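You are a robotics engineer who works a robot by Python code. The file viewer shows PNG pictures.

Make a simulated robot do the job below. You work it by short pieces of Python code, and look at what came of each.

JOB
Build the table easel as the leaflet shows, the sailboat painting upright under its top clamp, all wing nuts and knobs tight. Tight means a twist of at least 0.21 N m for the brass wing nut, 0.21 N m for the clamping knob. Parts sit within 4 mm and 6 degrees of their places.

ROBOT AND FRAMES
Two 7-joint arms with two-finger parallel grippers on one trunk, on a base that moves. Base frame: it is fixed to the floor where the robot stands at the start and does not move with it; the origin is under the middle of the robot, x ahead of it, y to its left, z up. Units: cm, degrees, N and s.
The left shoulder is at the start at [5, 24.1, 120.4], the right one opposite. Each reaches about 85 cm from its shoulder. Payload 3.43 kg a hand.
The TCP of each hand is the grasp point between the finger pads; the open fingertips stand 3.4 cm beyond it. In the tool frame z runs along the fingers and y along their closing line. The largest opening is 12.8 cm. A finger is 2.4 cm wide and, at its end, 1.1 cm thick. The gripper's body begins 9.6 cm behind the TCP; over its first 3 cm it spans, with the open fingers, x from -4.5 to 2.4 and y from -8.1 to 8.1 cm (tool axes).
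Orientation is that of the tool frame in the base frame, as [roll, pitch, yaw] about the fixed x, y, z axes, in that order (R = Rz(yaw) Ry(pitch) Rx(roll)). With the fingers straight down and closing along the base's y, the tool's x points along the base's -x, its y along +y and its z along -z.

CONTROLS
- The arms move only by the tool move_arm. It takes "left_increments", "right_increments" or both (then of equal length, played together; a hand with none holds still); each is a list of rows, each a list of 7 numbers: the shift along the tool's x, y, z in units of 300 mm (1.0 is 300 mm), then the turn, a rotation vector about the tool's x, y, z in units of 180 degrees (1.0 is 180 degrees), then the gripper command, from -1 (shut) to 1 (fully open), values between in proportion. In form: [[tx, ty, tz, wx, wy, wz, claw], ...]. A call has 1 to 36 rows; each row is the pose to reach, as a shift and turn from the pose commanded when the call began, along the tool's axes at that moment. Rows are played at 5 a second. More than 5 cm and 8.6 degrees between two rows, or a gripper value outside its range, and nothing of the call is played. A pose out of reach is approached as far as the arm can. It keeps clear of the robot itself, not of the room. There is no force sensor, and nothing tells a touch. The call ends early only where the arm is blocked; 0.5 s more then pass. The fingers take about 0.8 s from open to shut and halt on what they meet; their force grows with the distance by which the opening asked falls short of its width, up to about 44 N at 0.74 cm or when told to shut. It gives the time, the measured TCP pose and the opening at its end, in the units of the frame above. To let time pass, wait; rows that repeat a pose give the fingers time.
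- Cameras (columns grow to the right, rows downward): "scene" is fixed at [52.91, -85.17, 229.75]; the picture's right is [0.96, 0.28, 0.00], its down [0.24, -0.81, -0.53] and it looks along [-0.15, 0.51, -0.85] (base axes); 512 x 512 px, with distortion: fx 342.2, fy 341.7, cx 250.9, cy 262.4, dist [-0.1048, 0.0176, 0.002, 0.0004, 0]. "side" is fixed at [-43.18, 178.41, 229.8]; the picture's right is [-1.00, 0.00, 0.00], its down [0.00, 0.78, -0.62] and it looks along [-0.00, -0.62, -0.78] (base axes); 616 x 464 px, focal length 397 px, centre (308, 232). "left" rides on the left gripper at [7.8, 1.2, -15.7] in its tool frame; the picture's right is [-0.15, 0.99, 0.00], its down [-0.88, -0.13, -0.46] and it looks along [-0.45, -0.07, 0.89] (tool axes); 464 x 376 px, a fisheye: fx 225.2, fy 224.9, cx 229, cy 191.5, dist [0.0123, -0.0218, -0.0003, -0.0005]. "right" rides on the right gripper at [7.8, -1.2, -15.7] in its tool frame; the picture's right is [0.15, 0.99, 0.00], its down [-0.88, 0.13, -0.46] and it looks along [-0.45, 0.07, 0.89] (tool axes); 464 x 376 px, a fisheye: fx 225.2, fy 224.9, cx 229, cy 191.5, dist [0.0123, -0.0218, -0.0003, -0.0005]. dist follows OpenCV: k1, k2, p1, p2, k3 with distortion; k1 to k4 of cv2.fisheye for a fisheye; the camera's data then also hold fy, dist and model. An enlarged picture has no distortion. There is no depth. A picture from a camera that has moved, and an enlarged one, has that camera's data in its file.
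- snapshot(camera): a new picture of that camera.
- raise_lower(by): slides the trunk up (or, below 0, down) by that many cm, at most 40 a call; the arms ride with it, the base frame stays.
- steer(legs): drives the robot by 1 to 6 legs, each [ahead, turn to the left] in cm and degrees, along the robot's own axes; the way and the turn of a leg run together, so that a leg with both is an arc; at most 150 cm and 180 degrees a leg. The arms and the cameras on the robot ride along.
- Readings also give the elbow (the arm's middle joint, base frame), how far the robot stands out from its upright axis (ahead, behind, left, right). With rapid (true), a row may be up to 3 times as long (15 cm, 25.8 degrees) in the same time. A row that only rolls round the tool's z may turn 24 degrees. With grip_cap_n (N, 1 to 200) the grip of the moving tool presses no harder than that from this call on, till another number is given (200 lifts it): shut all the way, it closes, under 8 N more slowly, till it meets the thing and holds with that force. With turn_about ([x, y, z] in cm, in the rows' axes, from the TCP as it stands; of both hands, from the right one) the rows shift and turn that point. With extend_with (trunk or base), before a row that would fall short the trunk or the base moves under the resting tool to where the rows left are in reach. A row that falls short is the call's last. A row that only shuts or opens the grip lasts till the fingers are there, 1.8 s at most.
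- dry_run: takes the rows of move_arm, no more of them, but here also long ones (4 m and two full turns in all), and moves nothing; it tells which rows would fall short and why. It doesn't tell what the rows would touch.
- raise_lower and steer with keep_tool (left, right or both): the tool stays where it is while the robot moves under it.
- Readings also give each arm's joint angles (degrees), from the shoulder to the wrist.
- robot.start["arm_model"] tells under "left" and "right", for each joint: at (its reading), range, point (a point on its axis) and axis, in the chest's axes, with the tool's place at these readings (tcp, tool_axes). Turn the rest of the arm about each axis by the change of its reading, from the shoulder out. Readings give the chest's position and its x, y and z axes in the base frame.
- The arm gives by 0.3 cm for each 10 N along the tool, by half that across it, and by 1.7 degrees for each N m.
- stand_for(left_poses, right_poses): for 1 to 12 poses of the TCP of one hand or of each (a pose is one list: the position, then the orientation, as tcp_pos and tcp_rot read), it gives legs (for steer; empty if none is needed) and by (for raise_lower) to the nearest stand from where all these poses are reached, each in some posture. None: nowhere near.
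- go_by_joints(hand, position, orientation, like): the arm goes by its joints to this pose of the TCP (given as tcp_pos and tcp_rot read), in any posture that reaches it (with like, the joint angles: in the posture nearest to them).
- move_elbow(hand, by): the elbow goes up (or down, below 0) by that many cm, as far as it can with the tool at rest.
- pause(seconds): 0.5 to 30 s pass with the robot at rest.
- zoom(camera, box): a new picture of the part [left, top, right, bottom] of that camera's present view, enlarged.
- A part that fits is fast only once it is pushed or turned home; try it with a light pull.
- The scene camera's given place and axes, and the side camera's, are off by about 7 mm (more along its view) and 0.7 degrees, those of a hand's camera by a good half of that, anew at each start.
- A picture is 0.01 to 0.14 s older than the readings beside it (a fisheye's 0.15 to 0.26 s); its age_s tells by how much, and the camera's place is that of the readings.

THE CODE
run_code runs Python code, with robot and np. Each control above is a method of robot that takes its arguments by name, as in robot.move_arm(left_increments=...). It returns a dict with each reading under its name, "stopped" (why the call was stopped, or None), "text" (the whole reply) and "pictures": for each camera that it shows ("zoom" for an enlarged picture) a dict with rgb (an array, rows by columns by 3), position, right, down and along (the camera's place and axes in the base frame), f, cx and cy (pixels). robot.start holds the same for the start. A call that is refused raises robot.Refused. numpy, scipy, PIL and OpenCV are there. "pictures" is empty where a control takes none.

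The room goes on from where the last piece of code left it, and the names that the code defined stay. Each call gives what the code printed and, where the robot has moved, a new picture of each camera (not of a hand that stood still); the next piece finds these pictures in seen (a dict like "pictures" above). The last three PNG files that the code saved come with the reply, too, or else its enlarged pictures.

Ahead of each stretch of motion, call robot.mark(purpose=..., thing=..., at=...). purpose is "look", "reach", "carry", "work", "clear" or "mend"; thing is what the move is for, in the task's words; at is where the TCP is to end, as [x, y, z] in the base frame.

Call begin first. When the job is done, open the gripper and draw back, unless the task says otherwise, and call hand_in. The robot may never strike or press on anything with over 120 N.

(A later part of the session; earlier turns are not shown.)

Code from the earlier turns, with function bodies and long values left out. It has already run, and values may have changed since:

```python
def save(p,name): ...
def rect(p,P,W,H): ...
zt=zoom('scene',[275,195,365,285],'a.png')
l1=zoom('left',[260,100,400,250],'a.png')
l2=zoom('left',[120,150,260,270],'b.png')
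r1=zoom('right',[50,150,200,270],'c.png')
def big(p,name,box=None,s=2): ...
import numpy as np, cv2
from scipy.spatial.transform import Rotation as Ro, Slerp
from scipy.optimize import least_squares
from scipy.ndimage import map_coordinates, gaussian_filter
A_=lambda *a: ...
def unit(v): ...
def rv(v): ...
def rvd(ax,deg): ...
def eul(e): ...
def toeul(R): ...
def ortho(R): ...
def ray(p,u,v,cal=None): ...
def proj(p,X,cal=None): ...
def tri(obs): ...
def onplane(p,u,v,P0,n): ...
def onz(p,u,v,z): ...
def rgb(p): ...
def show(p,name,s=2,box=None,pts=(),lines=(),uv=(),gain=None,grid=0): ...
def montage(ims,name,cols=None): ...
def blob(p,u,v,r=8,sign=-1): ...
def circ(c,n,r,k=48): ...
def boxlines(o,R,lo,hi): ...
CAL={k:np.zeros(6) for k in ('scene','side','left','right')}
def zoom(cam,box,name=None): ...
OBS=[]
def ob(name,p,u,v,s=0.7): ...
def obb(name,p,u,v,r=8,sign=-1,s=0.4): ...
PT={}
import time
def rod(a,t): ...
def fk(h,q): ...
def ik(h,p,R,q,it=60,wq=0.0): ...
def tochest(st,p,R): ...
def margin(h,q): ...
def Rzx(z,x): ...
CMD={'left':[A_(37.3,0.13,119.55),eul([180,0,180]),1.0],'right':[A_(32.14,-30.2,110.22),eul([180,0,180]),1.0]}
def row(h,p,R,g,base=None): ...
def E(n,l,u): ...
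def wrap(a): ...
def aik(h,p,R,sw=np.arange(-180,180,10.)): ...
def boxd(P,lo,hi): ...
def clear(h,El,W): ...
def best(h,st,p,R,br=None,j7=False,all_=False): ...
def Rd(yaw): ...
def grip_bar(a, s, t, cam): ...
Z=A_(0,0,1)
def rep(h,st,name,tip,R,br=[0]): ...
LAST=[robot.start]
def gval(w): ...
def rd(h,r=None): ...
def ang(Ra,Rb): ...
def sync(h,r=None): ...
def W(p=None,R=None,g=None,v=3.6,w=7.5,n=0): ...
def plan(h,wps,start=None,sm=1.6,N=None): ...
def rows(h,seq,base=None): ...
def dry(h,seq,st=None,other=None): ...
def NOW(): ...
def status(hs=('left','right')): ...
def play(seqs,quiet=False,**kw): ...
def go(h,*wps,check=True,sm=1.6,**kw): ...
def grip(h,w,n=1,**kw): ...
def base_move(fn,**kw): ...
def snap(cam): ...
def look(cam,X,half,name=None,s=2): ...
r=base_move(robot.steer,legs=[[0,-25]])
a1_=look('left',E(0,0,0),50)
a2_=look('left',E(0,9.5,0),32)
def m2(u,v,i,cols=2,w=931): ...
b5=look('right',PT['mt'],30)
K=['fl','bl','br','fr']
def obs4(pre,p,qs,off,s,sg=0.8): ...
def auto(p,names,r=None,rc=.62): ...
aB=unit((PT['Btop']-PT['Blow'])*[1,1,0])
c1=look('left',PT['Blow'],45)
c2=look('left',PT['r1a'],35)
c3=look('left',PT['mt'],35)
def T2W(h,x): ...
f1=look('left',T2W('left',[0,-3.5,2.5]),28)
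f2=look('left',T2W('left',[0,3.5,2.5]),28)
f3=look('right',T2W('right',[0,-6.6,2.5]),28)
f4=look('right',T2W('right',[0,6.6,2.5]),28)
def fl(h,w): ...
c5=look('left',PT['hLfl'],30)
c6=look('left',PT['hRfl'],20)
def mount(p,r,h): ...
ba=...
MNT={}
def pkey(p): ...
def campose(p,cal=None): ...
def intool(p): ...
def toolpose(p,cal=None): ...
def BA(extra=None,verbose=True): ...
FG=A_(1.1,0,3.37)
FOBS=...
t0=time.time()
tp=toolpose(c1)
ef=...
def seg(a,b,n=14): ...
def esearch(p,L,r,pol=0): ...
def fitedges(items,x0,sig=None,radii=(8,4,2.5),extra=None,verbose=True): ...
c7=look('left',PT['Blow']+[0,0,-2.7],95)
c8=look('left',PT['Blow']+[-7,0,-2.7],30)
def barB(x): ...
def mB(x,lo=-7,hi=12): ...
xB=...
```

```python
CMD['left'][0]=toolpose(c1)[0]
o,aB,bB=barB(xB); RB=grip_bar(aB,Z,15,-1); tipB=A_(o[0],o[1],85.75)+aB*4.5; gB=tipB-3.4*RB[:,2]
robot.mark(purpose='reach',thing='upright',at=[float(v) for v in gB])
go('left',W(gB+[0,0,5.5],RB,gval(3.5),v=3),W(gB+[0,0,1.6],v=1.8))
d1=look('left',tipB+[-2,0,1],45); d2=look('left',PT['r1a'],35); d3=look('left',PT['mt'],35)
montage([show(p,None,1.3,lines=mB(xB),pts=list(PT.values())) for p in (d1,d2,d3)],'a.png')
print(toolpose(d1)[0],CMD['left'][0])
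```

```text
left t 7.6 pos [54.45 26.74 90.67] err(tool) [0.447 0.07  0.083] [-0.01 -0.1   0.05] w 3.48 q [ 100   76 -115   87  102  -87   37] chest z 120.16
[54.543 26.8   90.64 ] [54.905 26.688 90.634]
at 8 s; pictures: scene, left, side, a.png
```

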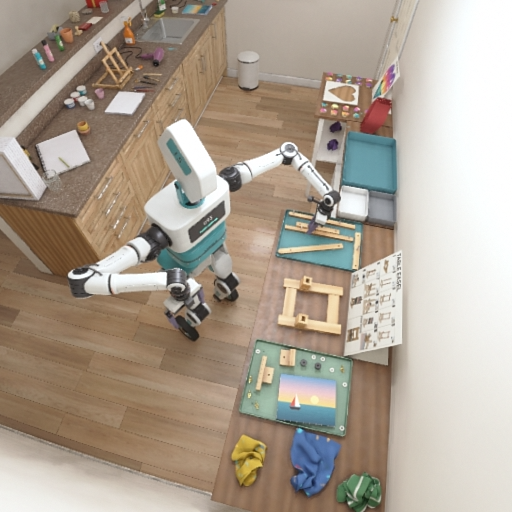

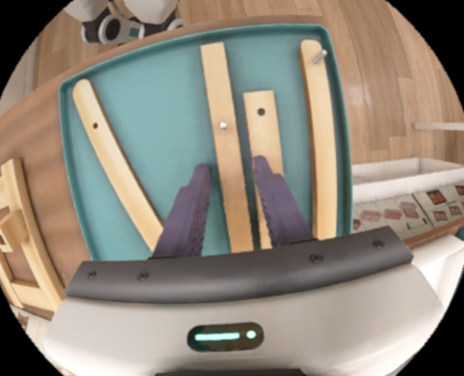

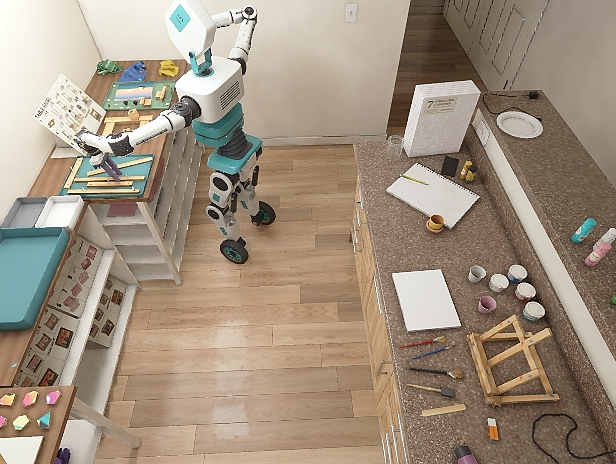

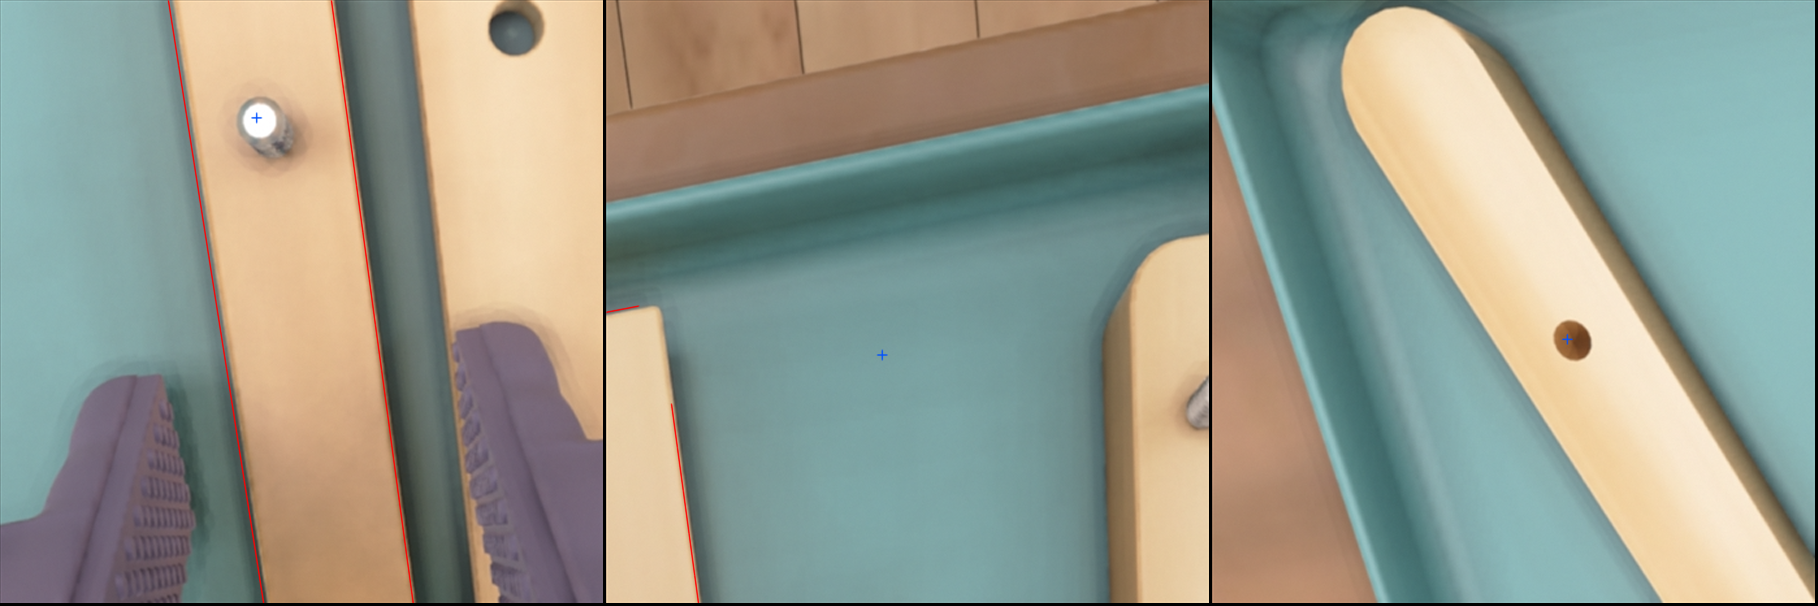

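```python
e1=zoom('scene',[275,195,365,285]); e2=zoom('side',[55,135,160,215]); e3=look('left',tipB+[0,1,1],90)
montage([show(p,None,1.6) for p in (e1,e2,e3)],'a.png',2)
print(LAST[0]['text'])
for p,R,g in plan('left',[W(gB+[0,0,5.5],RB,gval(3.5),v=3),W(gB+[0,0,1.6],v=1.8)],[toolpose(c1)[0],RB,gval(6)]): print(p,(g+1)*6.4)
```

```text
clock: 7.6
left_tcp_pos: [54.45, 26.74, 90.67]
left_tcp_rot: [-180.0, -14.9, -177.7]
left_gripper_width: 3.48
left_joint angles: [100.3, 75.8, -115.0, 87.3, 102.5, -87.1, 36.6]
left_elbow: [35.69, 42.57, 121.29]
right_tcp_pos: [16.2, -41.0, 110.21]
right_tcp_rot: [180.0, 0.0, 154.7]
right_gripper_width: 12.78
right_joint angles: [-14.0, 118.1, 32.2, 126.7, -58.8, 85.9, -133.0]
right_elbow: [-12.28, -50.82, 134.9]
left joints allow a turn about the tool's z of: [210.0, -130.0]
trunk travel left (down, up): [-37.5, 2.6]
robot x, y, heading: [-0.06, -0.21, -25.2]
stands out: [47.8, 28.0, 59.4, 58.3]
chest position: [-0.03, 0.01, 120.16]
chest axes: [[0.9042, -0.427, 0.0], [0.427, 0.9042, 0.0], [0.0, 0.0, 1.0]]
[ 53.868  23.877 102.227] 5.7319168467630455
[54.179 24.721 99.917] 5.061708963670657
[54.548 25.721 97.182] 4.268141944615212
[54.824 26.469 94.692] 3.674487254320342
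[54.905 26.688 92.717] 3.5
[54.905 26.688 91.229] 3.5
[54.905 26.688 90.634] 3.5
at 8 s; pictures: a.png
```

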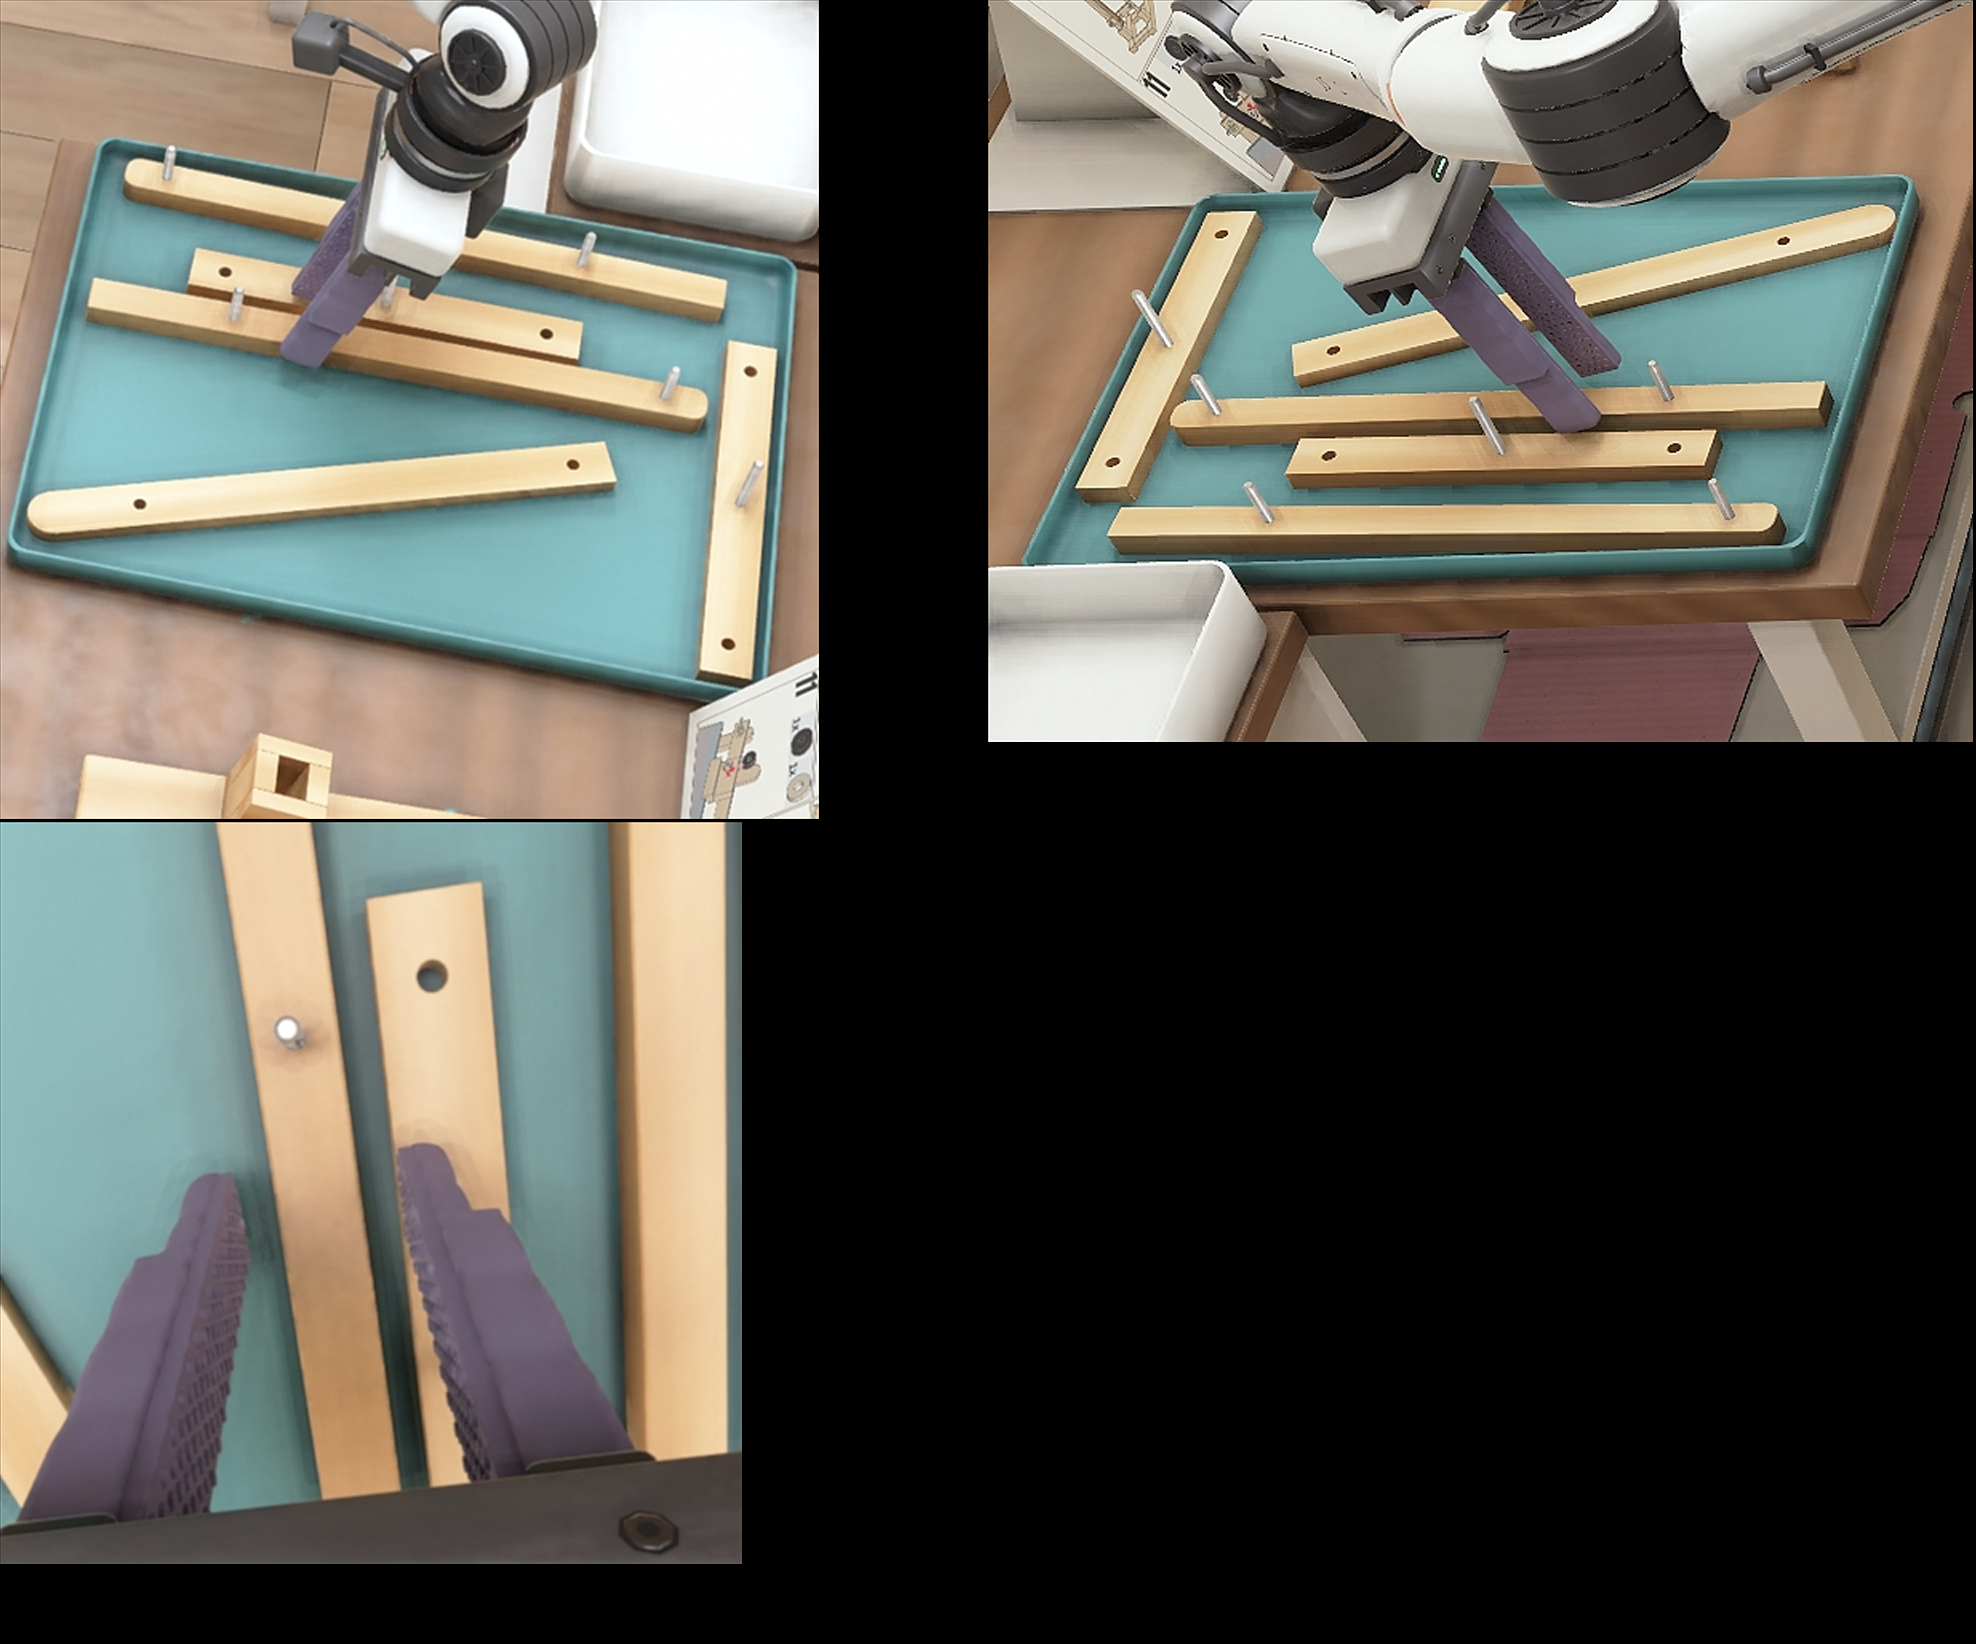

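```python
for n in ('r1a','r1b','r1s'):
    pass
ha=tri([(e1,*blob(e1,225/1.6,272/1.6,7)),(e2,*blob(e2,(1674-988)/1.6,448/1.6,7)),(e3,*blob(e3,432/1.6,(976-822)/1.6,15))]); hb=tri([(e1,*blob(e1,546/1.6,334/1.6,7)),(e2,*blob(e2,(1328-988)/1.6,456/1.6,7))])
print(ha,hb,np.linalg.norm(ha[0]-hb[0]))
def mBar(x,z,lo,hi,sides=(1,-1)):
    a=A_(np.cos(x[2]),np.sin(x[2]),0); b=np.cross(Z,a); o=A_(x[0],x[1],z); w=x[3]/2
    return [seg(o+a*lo+b*w*s,o+a*hi+b*w*s,30) for s in sides]
d=hb[0]-ha[0]
xR=fitedges([(p,lambda x:mBar(x,86.5,-1,4)) for p in (e3,d1)],[ha[0][0],ha[0][1],np.arctan2(d[1],d[0]),2.8],sig=[.01,1,.005,1])
xB2=fitedges([(p,lambda x:mBar(x,86.9,-6,8)) for p in (e3,d1)],xB[:4],sig=[.01,1,1,1])
for xx in (48,51,54,57,60,66): print(xx,(xR[1]+(xx-xR[0])*np.tan(xR[2])-xR[3]/2)-(xB2[1]+(xx-xB2[0])*np.tan(xB2[2])+xB2[3]/2))
r=robot.dry_run(left_increments=[[0,0,0,0,0,0,gval(3.5)]]); print(snap('left')['position'],d1['position'])
show(e3,'a.png',1.6,lines=mBar(xR,86.5,-1,4)+mBar(xB2,86.9,-6,8));
```

```text
(array([48.448, 30.023, 86.539]), [array([ 0.3, -0.1]), array([-0.3,  0.4]), array([-0.3, -0.2])]) (array([67.345, 30.55 , 86.497]), [array([ 0.1, -0. ]), array([ 0.1, -0. ])]) 18.90510776047166
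fit [48.448 30.033  0.028  2.771] sd [0.014 0.004 0.002 0.006] n 87 / 120 mad 0.13
fit [49.53  26.522  0.04   2.184] sd [0.014 0.003 0.001 0.004] n 89 / 120 mad 0.13
48 1.0832236914344868
51 1.0464852922980974
54 1.0097468931617115
57 0.9730084940253256
60 0.9362700948889398
66 0.8627932966161644
[ 51.01  27.82 107.82] [ 51.01  27.82 107.82]
at 8 s; pictures: scene, side, a.png
```

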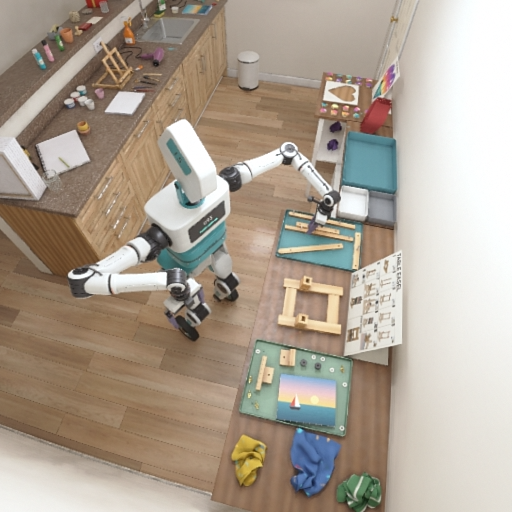

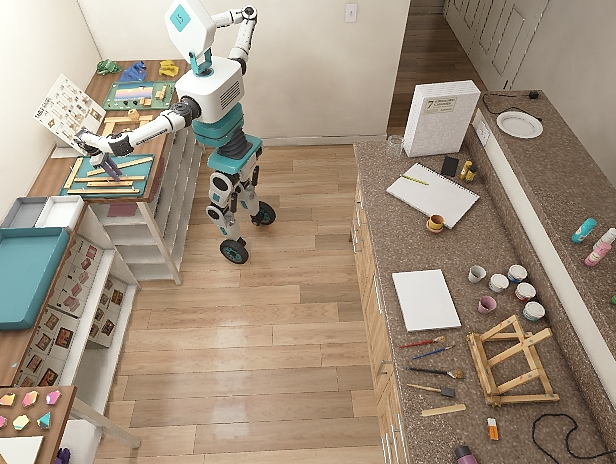

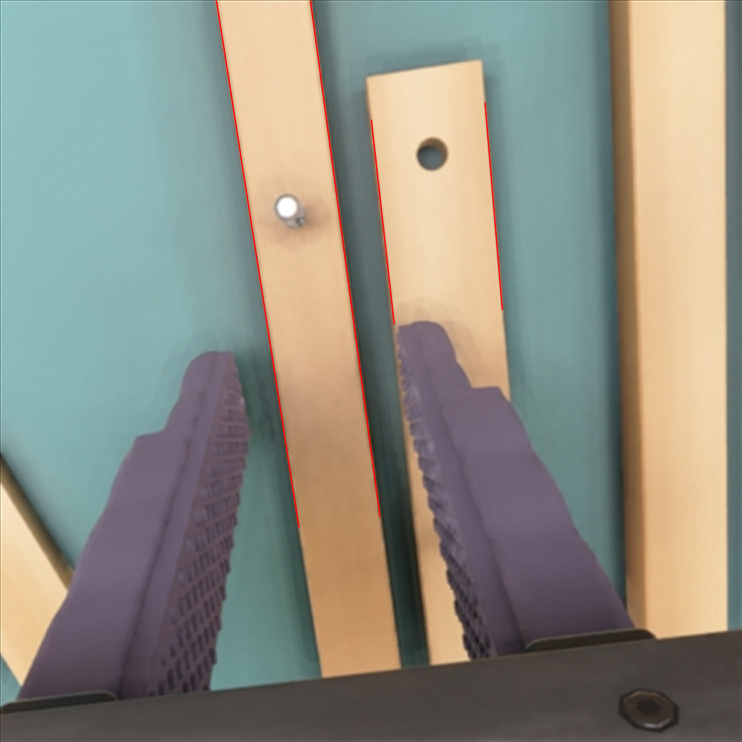

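```python
CMD['left'][0]=toolpose(d1)[0]+[0,-0.055,0]
p0=CMD['left'][0].copy()
robot.mark(purpose='mend',thing='upright',at=[float(v) for v in p0+[0,-1.05,-1.6]])
go('left',W(p0+[0,-0.2,-0.45],v=.5),W(p0+[0,-1.08,-0.47],v=.5),sm=.8)
e4=look('left',tipB+[0,0,1],70)
xB3=fitedges([(e4,lambda x:mBar(x,86.9,-6,1.5))],xB2+[0,-.2,0,0],sig=[.01,1,1,.02],radii=(12,4,2.5))
print(toolpose(e4)[0],CMD['left'][0])
show(e4,'a.png',1.6,lines=mBar(xR,86.5,-1,4)+mBar(xB3,86.9,-6,8));
```

```text
left t 8.7 pos [54.71 25.74 90.21] err(tool) [-0.154  0.068 -0.082] [ 0.01  0.   -0.04] w 3.49 q [  99   74 -115   87  103  -86   38] chest z 120.16
fit [49.53  25.992  0.051  2.18 ] sd [0.014 0.004 0.003 0.007] n 31 / 60 mad 0.05
[54.74  25.624 90.174] [54.543 25.665 90.17 ]
at 9 s; pictures: scene, left, side, a.png
```

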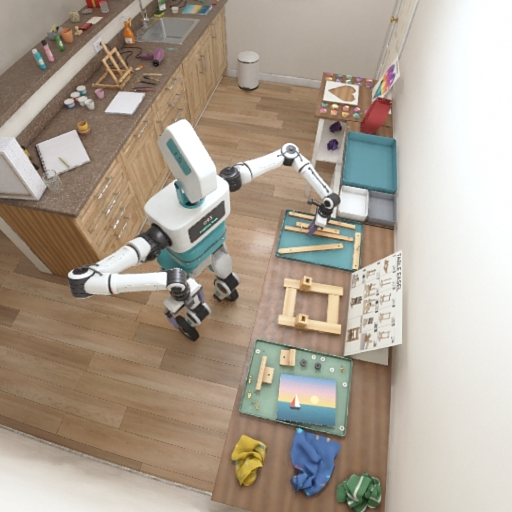

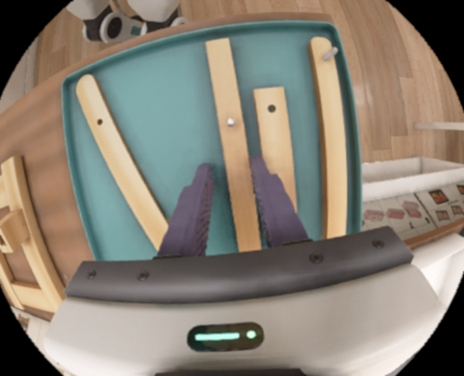

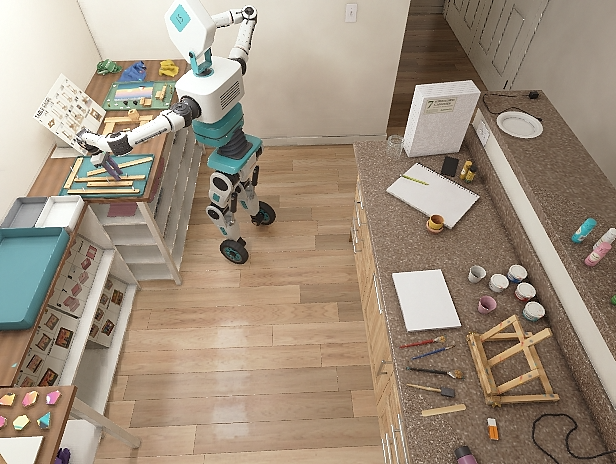

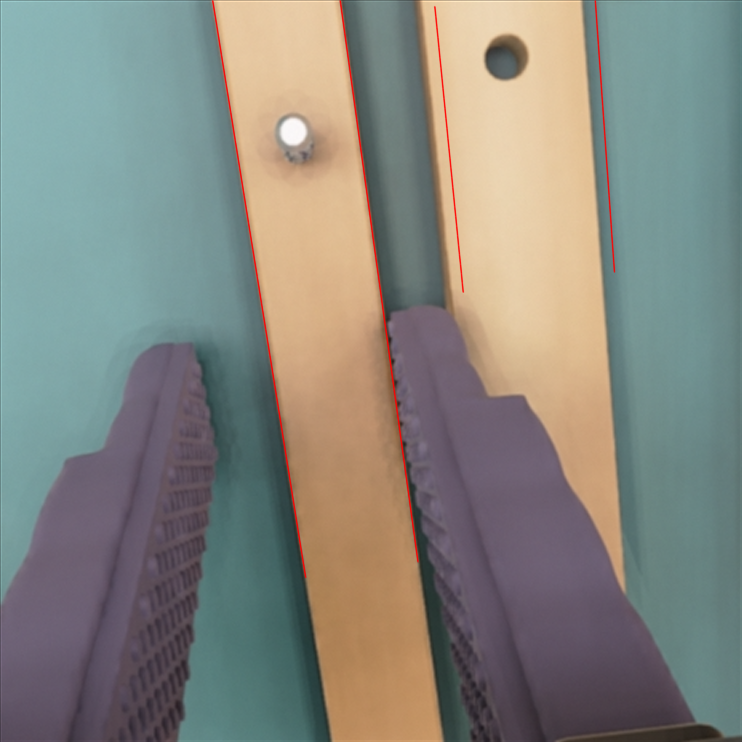

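```python
e5=look('left',PT['mt'],30); e6=look('left',PT['Atop'],30); e7=zoom('scene',[275,195,365,285])
print(blob(e1,225/1.6,272/1.6,7),blob(e7,225/1.6,272/1.6,7),blob(e1,546/1.6,334/1.6,7),blob(e7,546/1.6,334/1.6,7),blob(e1,87,315,7),blob(e7,87,315,7),blob(zt,87,315,7))
for p in (c3,d3,e5):
    u,v=proj(p,PT['mt']); print(onz(p,*blob(p,u,v,22),PT['mt'][2])-PT['mt'])
montage([show(p,None,1.2,pts=list(PT.values())) for p in (e5,e6,e7)],'a.png')
```

```text
(140.86462977911896, 170.08271526013252) (140.84679939469208, 170.07234572760612) (341.6143331623559, 208.79889237050992) (341.60678877859226, 208.79704386199793) (87.4575200890549, 315.091261185087) (87.45405925168578, 315.0901701599357) (87.45832239267666, 315.09405427764693)
[ 0.005 -0.009  0.   ]
[0.035 0.1   0.   ]
[ 0.069 -0.106  0.   ]
at 9 s; pictures: a.png
```

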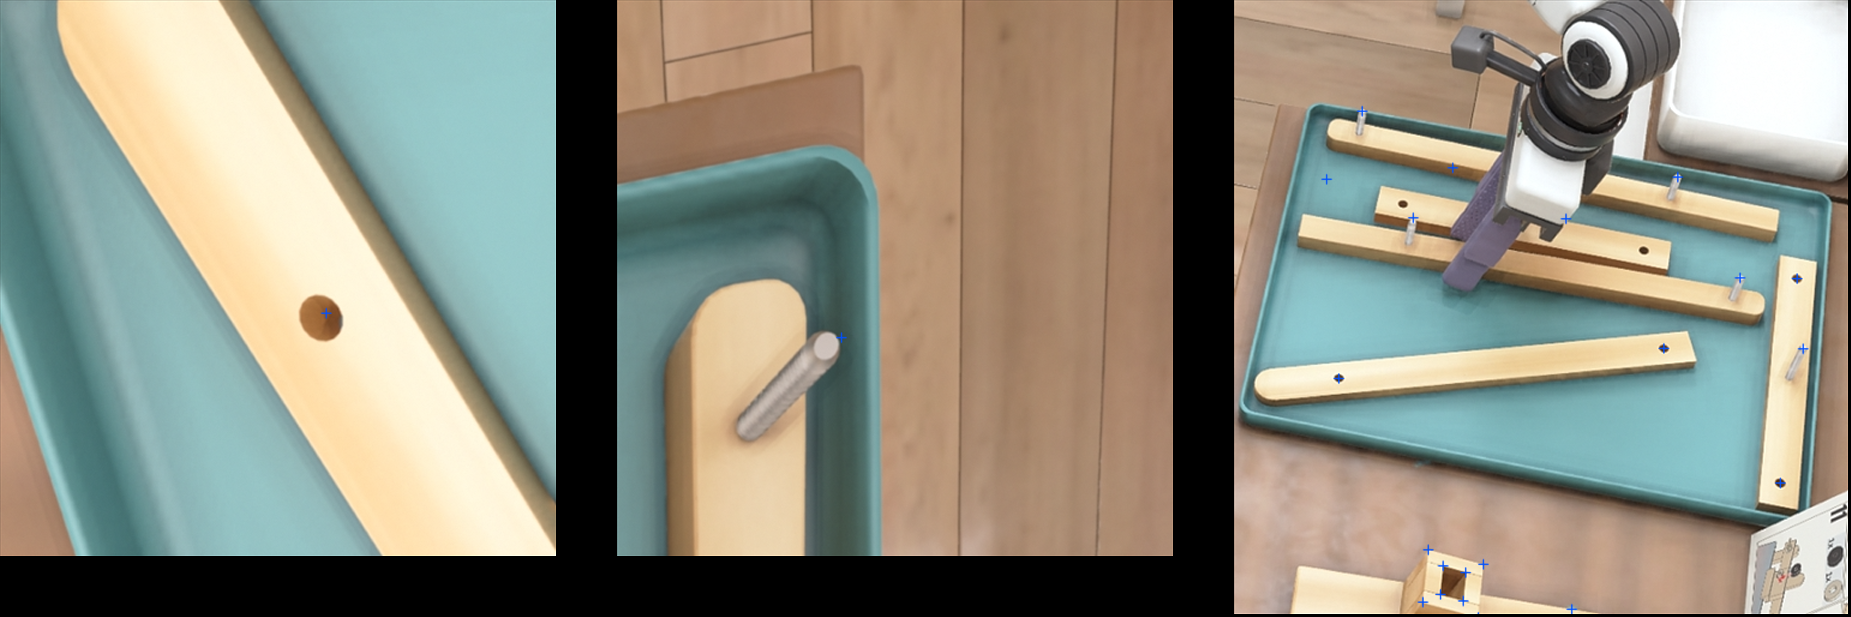

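```python
p0=CMD['left'][0].copy()
robot.mark(purpose='reach',thing='upright',at=[float(v) for v in p0+[0,-.1,-1.15]])
go('left',W(p0+[0,-0.1,-1.15],v=.6),sm=.8)
grip('left',0)
e8=look('left',tipB+[-2,-1,1],45); e9=look('left',PT['mt'],30); e10=look('left',PT['Atop'],30); e11=look('left',tipB+[-11,-1.5,1],30)
montage([show(p,None,1.2,pts=list(PT.values())) for p in (e8,e11,e9)],'a.png')
print(toolpose(e8)[0],CMD['left'][0])
```

```text
left t 9.6 pos [54.63 25.51 88.97] err(tool) [-0.095 -0.059  0.027] [-0.11 -0.    0.05] w 3.49 q [  98   73 -115   86  103  -84   38] chest z 120.16
left t 10.4 pos [54.64 25.46 88.98] err(tool) [-0.1   -0.109  0.015] [-0.01  0.    0.05] w 2.11 q [  98   73 -115   86  103  -84   38] chest z 120.16
[54.797 25.361 88.898] [54.543 25.565 89.02 ]
at 10 s; pictures: scene, left, side, a.png
```

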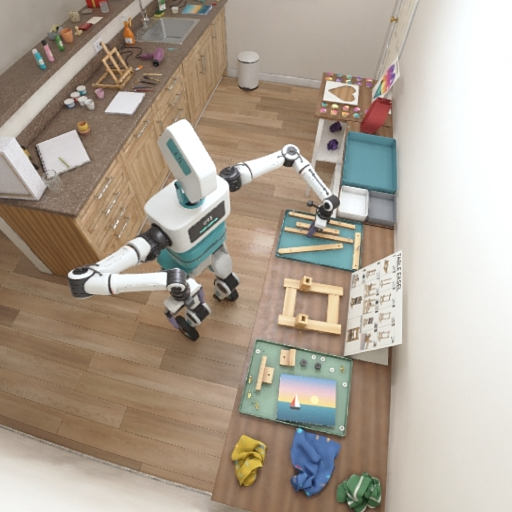

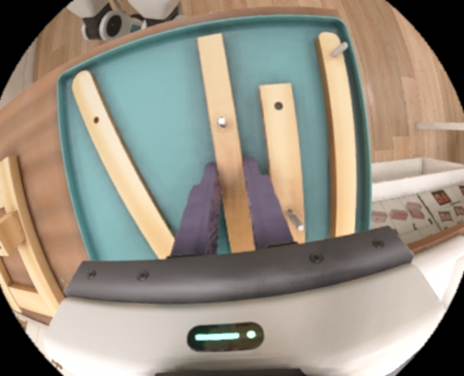

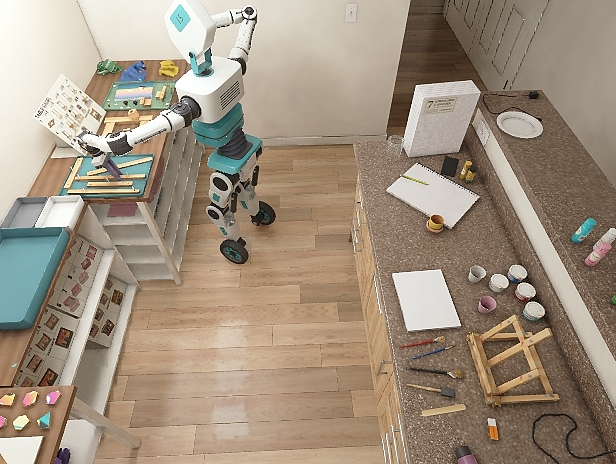

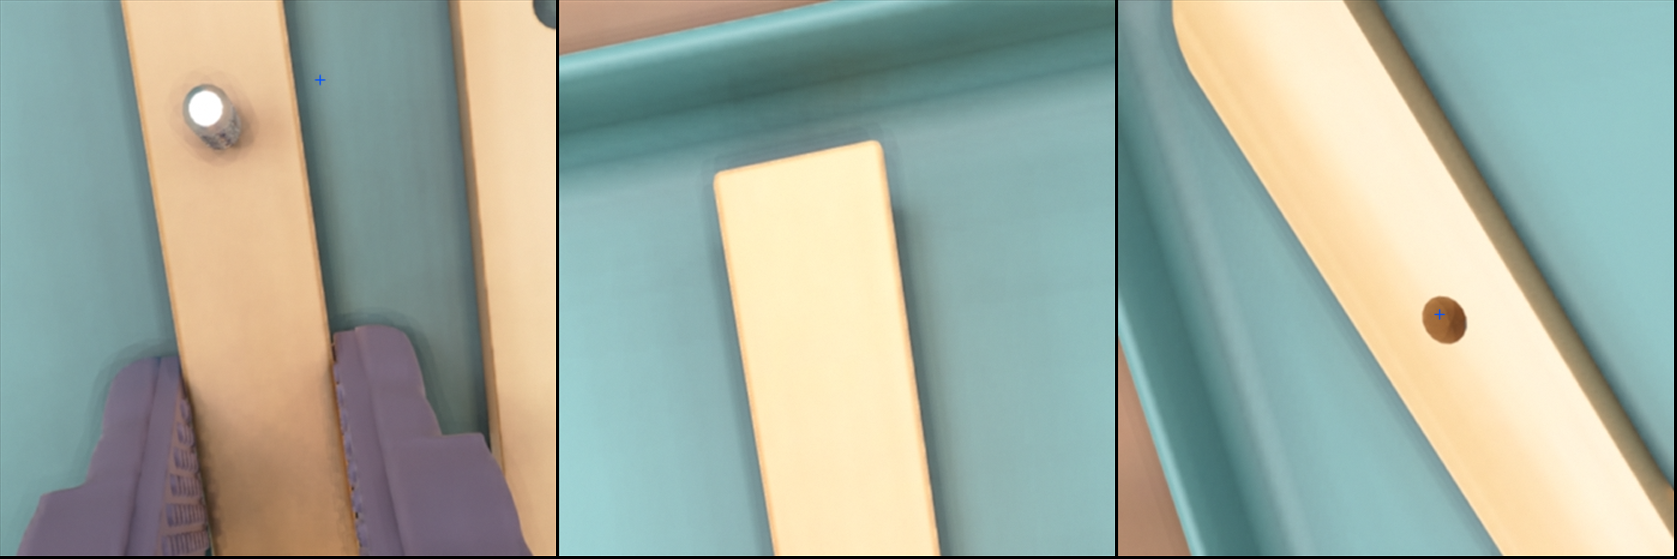

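```python
auto(d3,['mt']); auto(e5,['mt']); auto(e9,['mt']); ob('Atop',e6,(825.5-617)/1.2,346/1.2,.8); ob('Blow',d1,260/1.3,120/1.3,.8)
u,v=proj(e10,PT['Atop']); print(u,v)
s=BA(verbose=False); print(CAL['left'],[CAL[p['_k']] for p in (d1,e5,e9)])
def mU(x,z=86.9):
    a=A_(np.cos(x[2]),np.sin(x[2]),0); b=np.cross(Z,a); o=A_(x[0],x[1],z); w=x[3]/2
    return [seg(o+a*.6+b*w*s-Z*.03,o+a*11+b*w*s-Z*.03,40) for s in (1,-1)]+[seg(o+b*.8-Z*.03,o-b*.8-Z*.03,10)]
xU=fitedges([(p,mU) for p in (e8,e11)],[41.05,25.0,.04,2.2],radii=(16,6,2.5))
Pt,Rt=toolpose(e8); a=A_(np.cos(xU[2]),np.sin(xU[2]),0)
# part frame: origin at centre of the foot's end face; columns n(back), l, u
UB=(Rt.T@(A_(xU[0],xU[1],86.1)-Pt),Rt.T@np.stack([-Z,np.cross(a,-Z),a],1)); print(UB, np.linalg.det(UB[1]))
print('stud tip',onz(e8,205.5/1.2,108.5/1.2,89.55)-A_(xU[0],xU[1],86.9), a*8.5)
def ELoc(x): return A_(x[:3]),rvd(Z,x[3])@rvd([0,1,0],x[4])
def fE(x):
    o,R=ELoc(x); r=[]
    for sd,l in (('L',x[5]),('R',-x[5])):
        for pre,dn,dl in (('s',x[6],x[7]),('h',x[8],x[9])):
            for k,(i,j) in zip(K,((-1,1),(1,1),(1,-1),(-1,-1))): r.append(o+R@[i*dn,l+j*dl,0]-PT[pre+sd+k])
    return np.concatenate(r)
sE=least_squares(fE,[59,-15,92,5,12,9.5,2,2,.8,1.1]); print(sE.x,np.abs(sE.fun).max())
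OE,RE=ELoc(sE.x); nE,lE,uE=RE.T
montage([show(p,None,1.2,lines=mU(xU)) for p in (e8,e11)]+[show(e10,None,1.2,pts=[PT['Atop']])],'a.png')
```

```text
mt 4.2 1.0; 
mt -4.2 4.2; 
mt 4.3 4.8; 
183.3149583881737 290.16313571825583
[-0.208  0.109  0.334  0.    -0.003  0.004] [array([ 0.003, -0.045,  0.023, -0.   ,  0.   ,  0.   ]), array([-0.014,  0.168,  0.063,  0.   ,  0.   , -0.   ]), array([-0.049, -0.024,  0.014, -0.   ,  0.   , -0.   ])]
fit [41.201 24.819  0.033  2.236] sd [0.005 0.006 0.001 0.007] n 65 / 180 mad 0.83
(array([12.369,  0.037,  6.216]), array([[-0.258, -0.008, -0.966],
       [-0.001,  1.   , -0.008],
       [ 0.966, -0.001, -0.258]])) 0.9999999999999978
stud tip [8.448 0.255 2.65 ] [8.495 0.282 0.   ]
[ 59.086 -15.189  92.154   5.096  12.145   9.473   1.976   2.071   0.814   1.114] 0.04173822745629252
at 10 s; pictures: a.png
```

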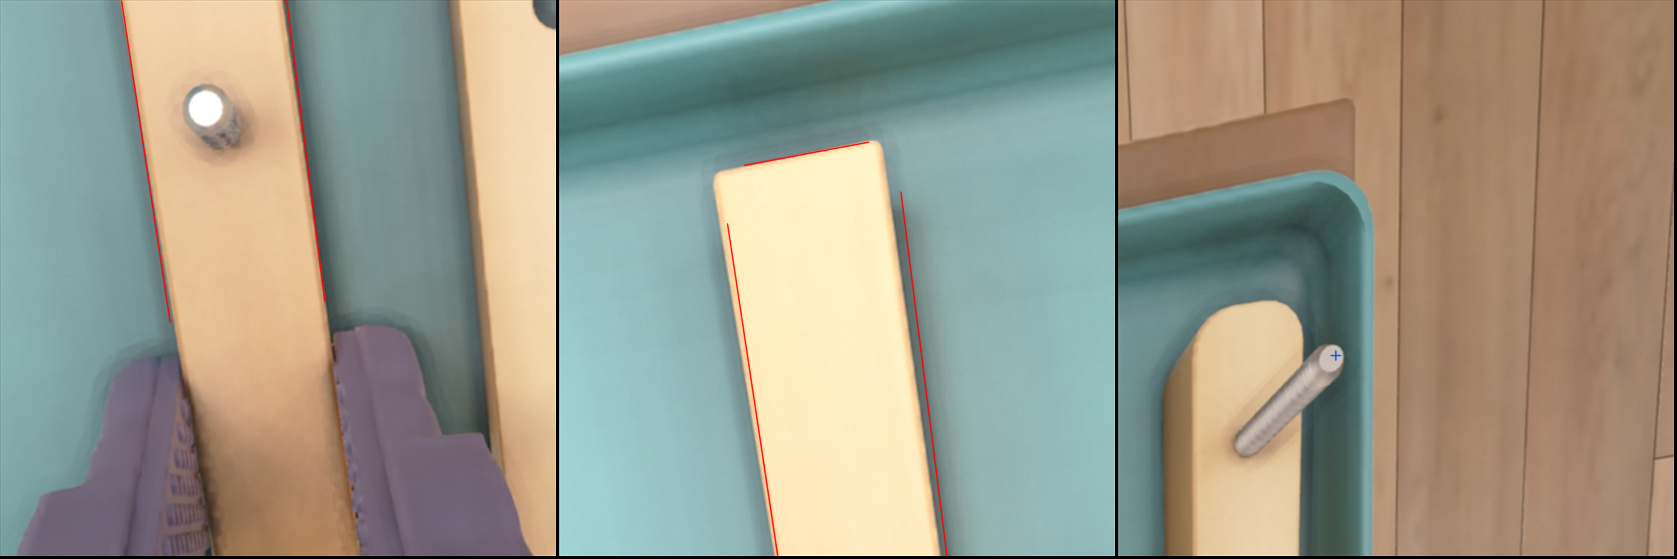

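```python
ob('Atop',e10,(1331.5-1118)/1.2,358/1.2,.8); s=BA(verbose=False)
xU=fitedges([(p,mU) for p in (e8,e11)],[41.2,24.65,.052,2.2],radii=(8,4,2.5))
Pt,Rt=toolpose(e8); a=A_(np.cos(xU[2]),np.sin(xU[2]),0)
UB=(Rt.T@(A_(xU[0],xU[1],86.1)-Pt),Rt.T@np.stack([-Z,np.cross(a,-Z),a],1)); print(UB,Pt,CMD['left'][0])
sE=least_squares(fE,sE.x); print(sE.x); OE,RE=ELoc(np.r_[sE.x[:4],12.0]); nE,lE,uE=RE.T
def hold(part,P,Rp):
    """tool pose that puts the held part's frame at (P,Rp)"""
    R=Rp@part[1].T; return A_(P)-R@part[0],R
CMD['left'][0]=Pt; p0=Pt.copy()
pa,Ra=hold(UB,E(0,-9.47,3.0),RE); print(pa,toeul(Ra))
seq=plan('left',[W(p0+[0,0,9],v=2.2),W(p0+[-3,-12,24],rvd([0,1,0],-35)@CMD['left'][1]),W(pa+uE*6,Ra),W(pa,v=2)],sm=2.5)
print(len(seq),dry('left',seq))
for p,R,g in seq[::2]: print(p,p+R@UB[0],p+R@(UB[0]+UB[1][:,2]*35.5))
```

```text
fit [41.204 24.705  0.048  2.188] sd [0.003 0.003 0.    0.003] n 74 / 180 mad 0.04
(array([12.375, -0.096,  6.25 ]), array([[-0.258,  0.007, -0.966],
       [-0.001,  1.   ,  0.007],
       [ 0.966,  0.002, -0.258]])) [54.759 25.355 88.943] [54.543 25.565 89.02 ]
[ 59.084 -15.206  92.17    5.085  12.126   9.473   1.976   2.071   0.814   1.115]
[ 60.585 -24.581 108.969] [ 179.121   63.032 -175.743]
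26 every row is in reach
[54.759 25.355 89.488] [41.203 24.701 86.654] [76.662 26.407 86.632]
[54.759 25.355 92.762] [41.203 24.701 89.927] [76.662 26.407 89.905]
[54.647 24.908 97.257] [41.159 24.255 94.115] [76.609 25.961 94.899]
[ 53.855  21.742 102.459] [41.047 21.089 97.193] [ 75.912  22.795 103.656]
[ 52.75   17.319 107.988] [41.44  16.666 99.995] [ 73.982  18.372 114.079]
[ 52.347  12.301 112.279] [ 42.894  11.657 102.158] [ 71.901  13.37  122.551]
[ 53.791   5.721 113.325] [ 45.948   5.128 101.908] [ 71.596   6.816 126.394]
[ 55.632  -1.196 113.672] [ 49.426  -1.7   101.284] [ 71.475  -0.116 129.062]
[ 57.473  -8.113 114.018] [ 53.021  -8.499 100.894] [ 71.056  -7.101 131.439]
[ 59.315 -15.029 114.365] [ 56.698 -15.27  100.752] [ 70.383 -14.137 133.488]
[ 61.035 -21.636 114.519] [ 60.217 -21.715 100.679] [ 69.508 -20.904 134.932]
[ 61.304 -24.517 112.364] [ 61.264 -24.519  98.5  ] [ 68.615 -23.865 133.224]
[ 60.688 -24.571 109.454] [ 60.647 -24.574  95.589] [ 67.999 -23.92  130.314]
at 10 s; pictures: scene, side
```

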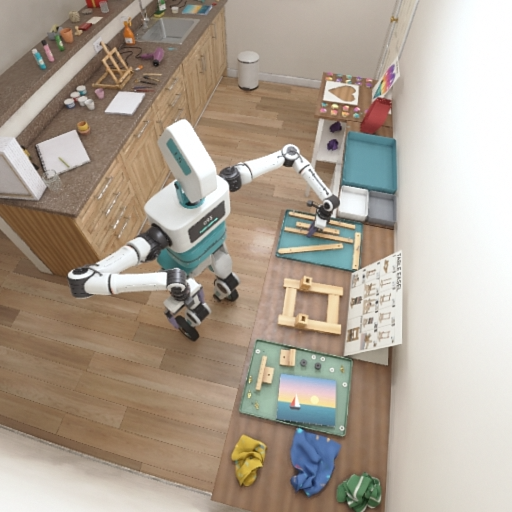

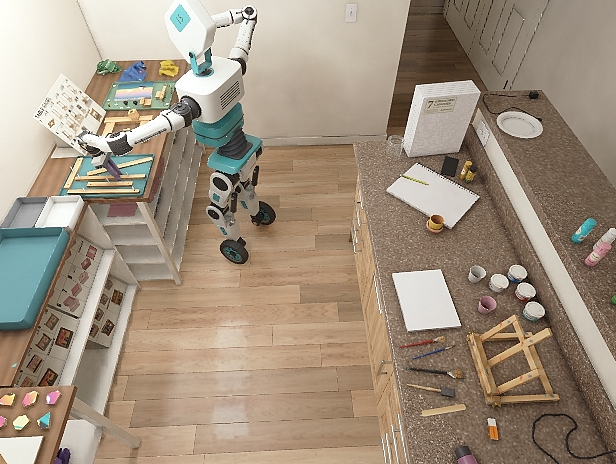

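```python
robot.mark(purpose='carry',thing='upright',at=[float(v) for v in pa-uE*7])
play({'left':seq})
g1=look('left',E(0,-9.47,1),30); g2=look('left',E(0,9.47,0),25); g3=look('scene',E(0,-9.47,1),20); g4=look('side',E(0,-9.47,1),16); g5=look('left',E(-1,-9.47,10),45)
Pt,Rt=toolpose(g1); print(Pt,CMD['left'][0],np.degrees(Ro.from_matrix(CMD['left'][1].T@Rt).as_rotvec()))
def upl(Pt,Rt,part): return boxlines(Pt+Rt@part[0],Rt@part[1],[-.8,-1.1,0],[.8,1.1,34])
def sock(l): return [np.array([E(i*dn,l+j*dl,0) for i,j in ((-1,1),(1,1),(1,-1),(-1,-1),(-1,1))]) for dn,dl in ((1.976,2.071),(.814,1.115))]
montage([show(p,None,1.3,lines=upl(Pt,Rt,UB)+sock(9.473)+sock(-9.473)) for p in (g1,g2,g5,g3,g4)],'a.png',3)
```

```text
left t 16.0 pos [ 60.44 -23.97 108.89] err(tool) [ 0.115  0.62  -0.043] [0.3  0.03 0.16] w 2.11 q [ 106   -5 -115   72   53  -90  110] chest z 120.35
[ 60.354 -24.034 108.947] [ 60.585 -24.581 108.969] [0.076 0.049 0.176]
at 16 s; pictures: scene, left, side
```

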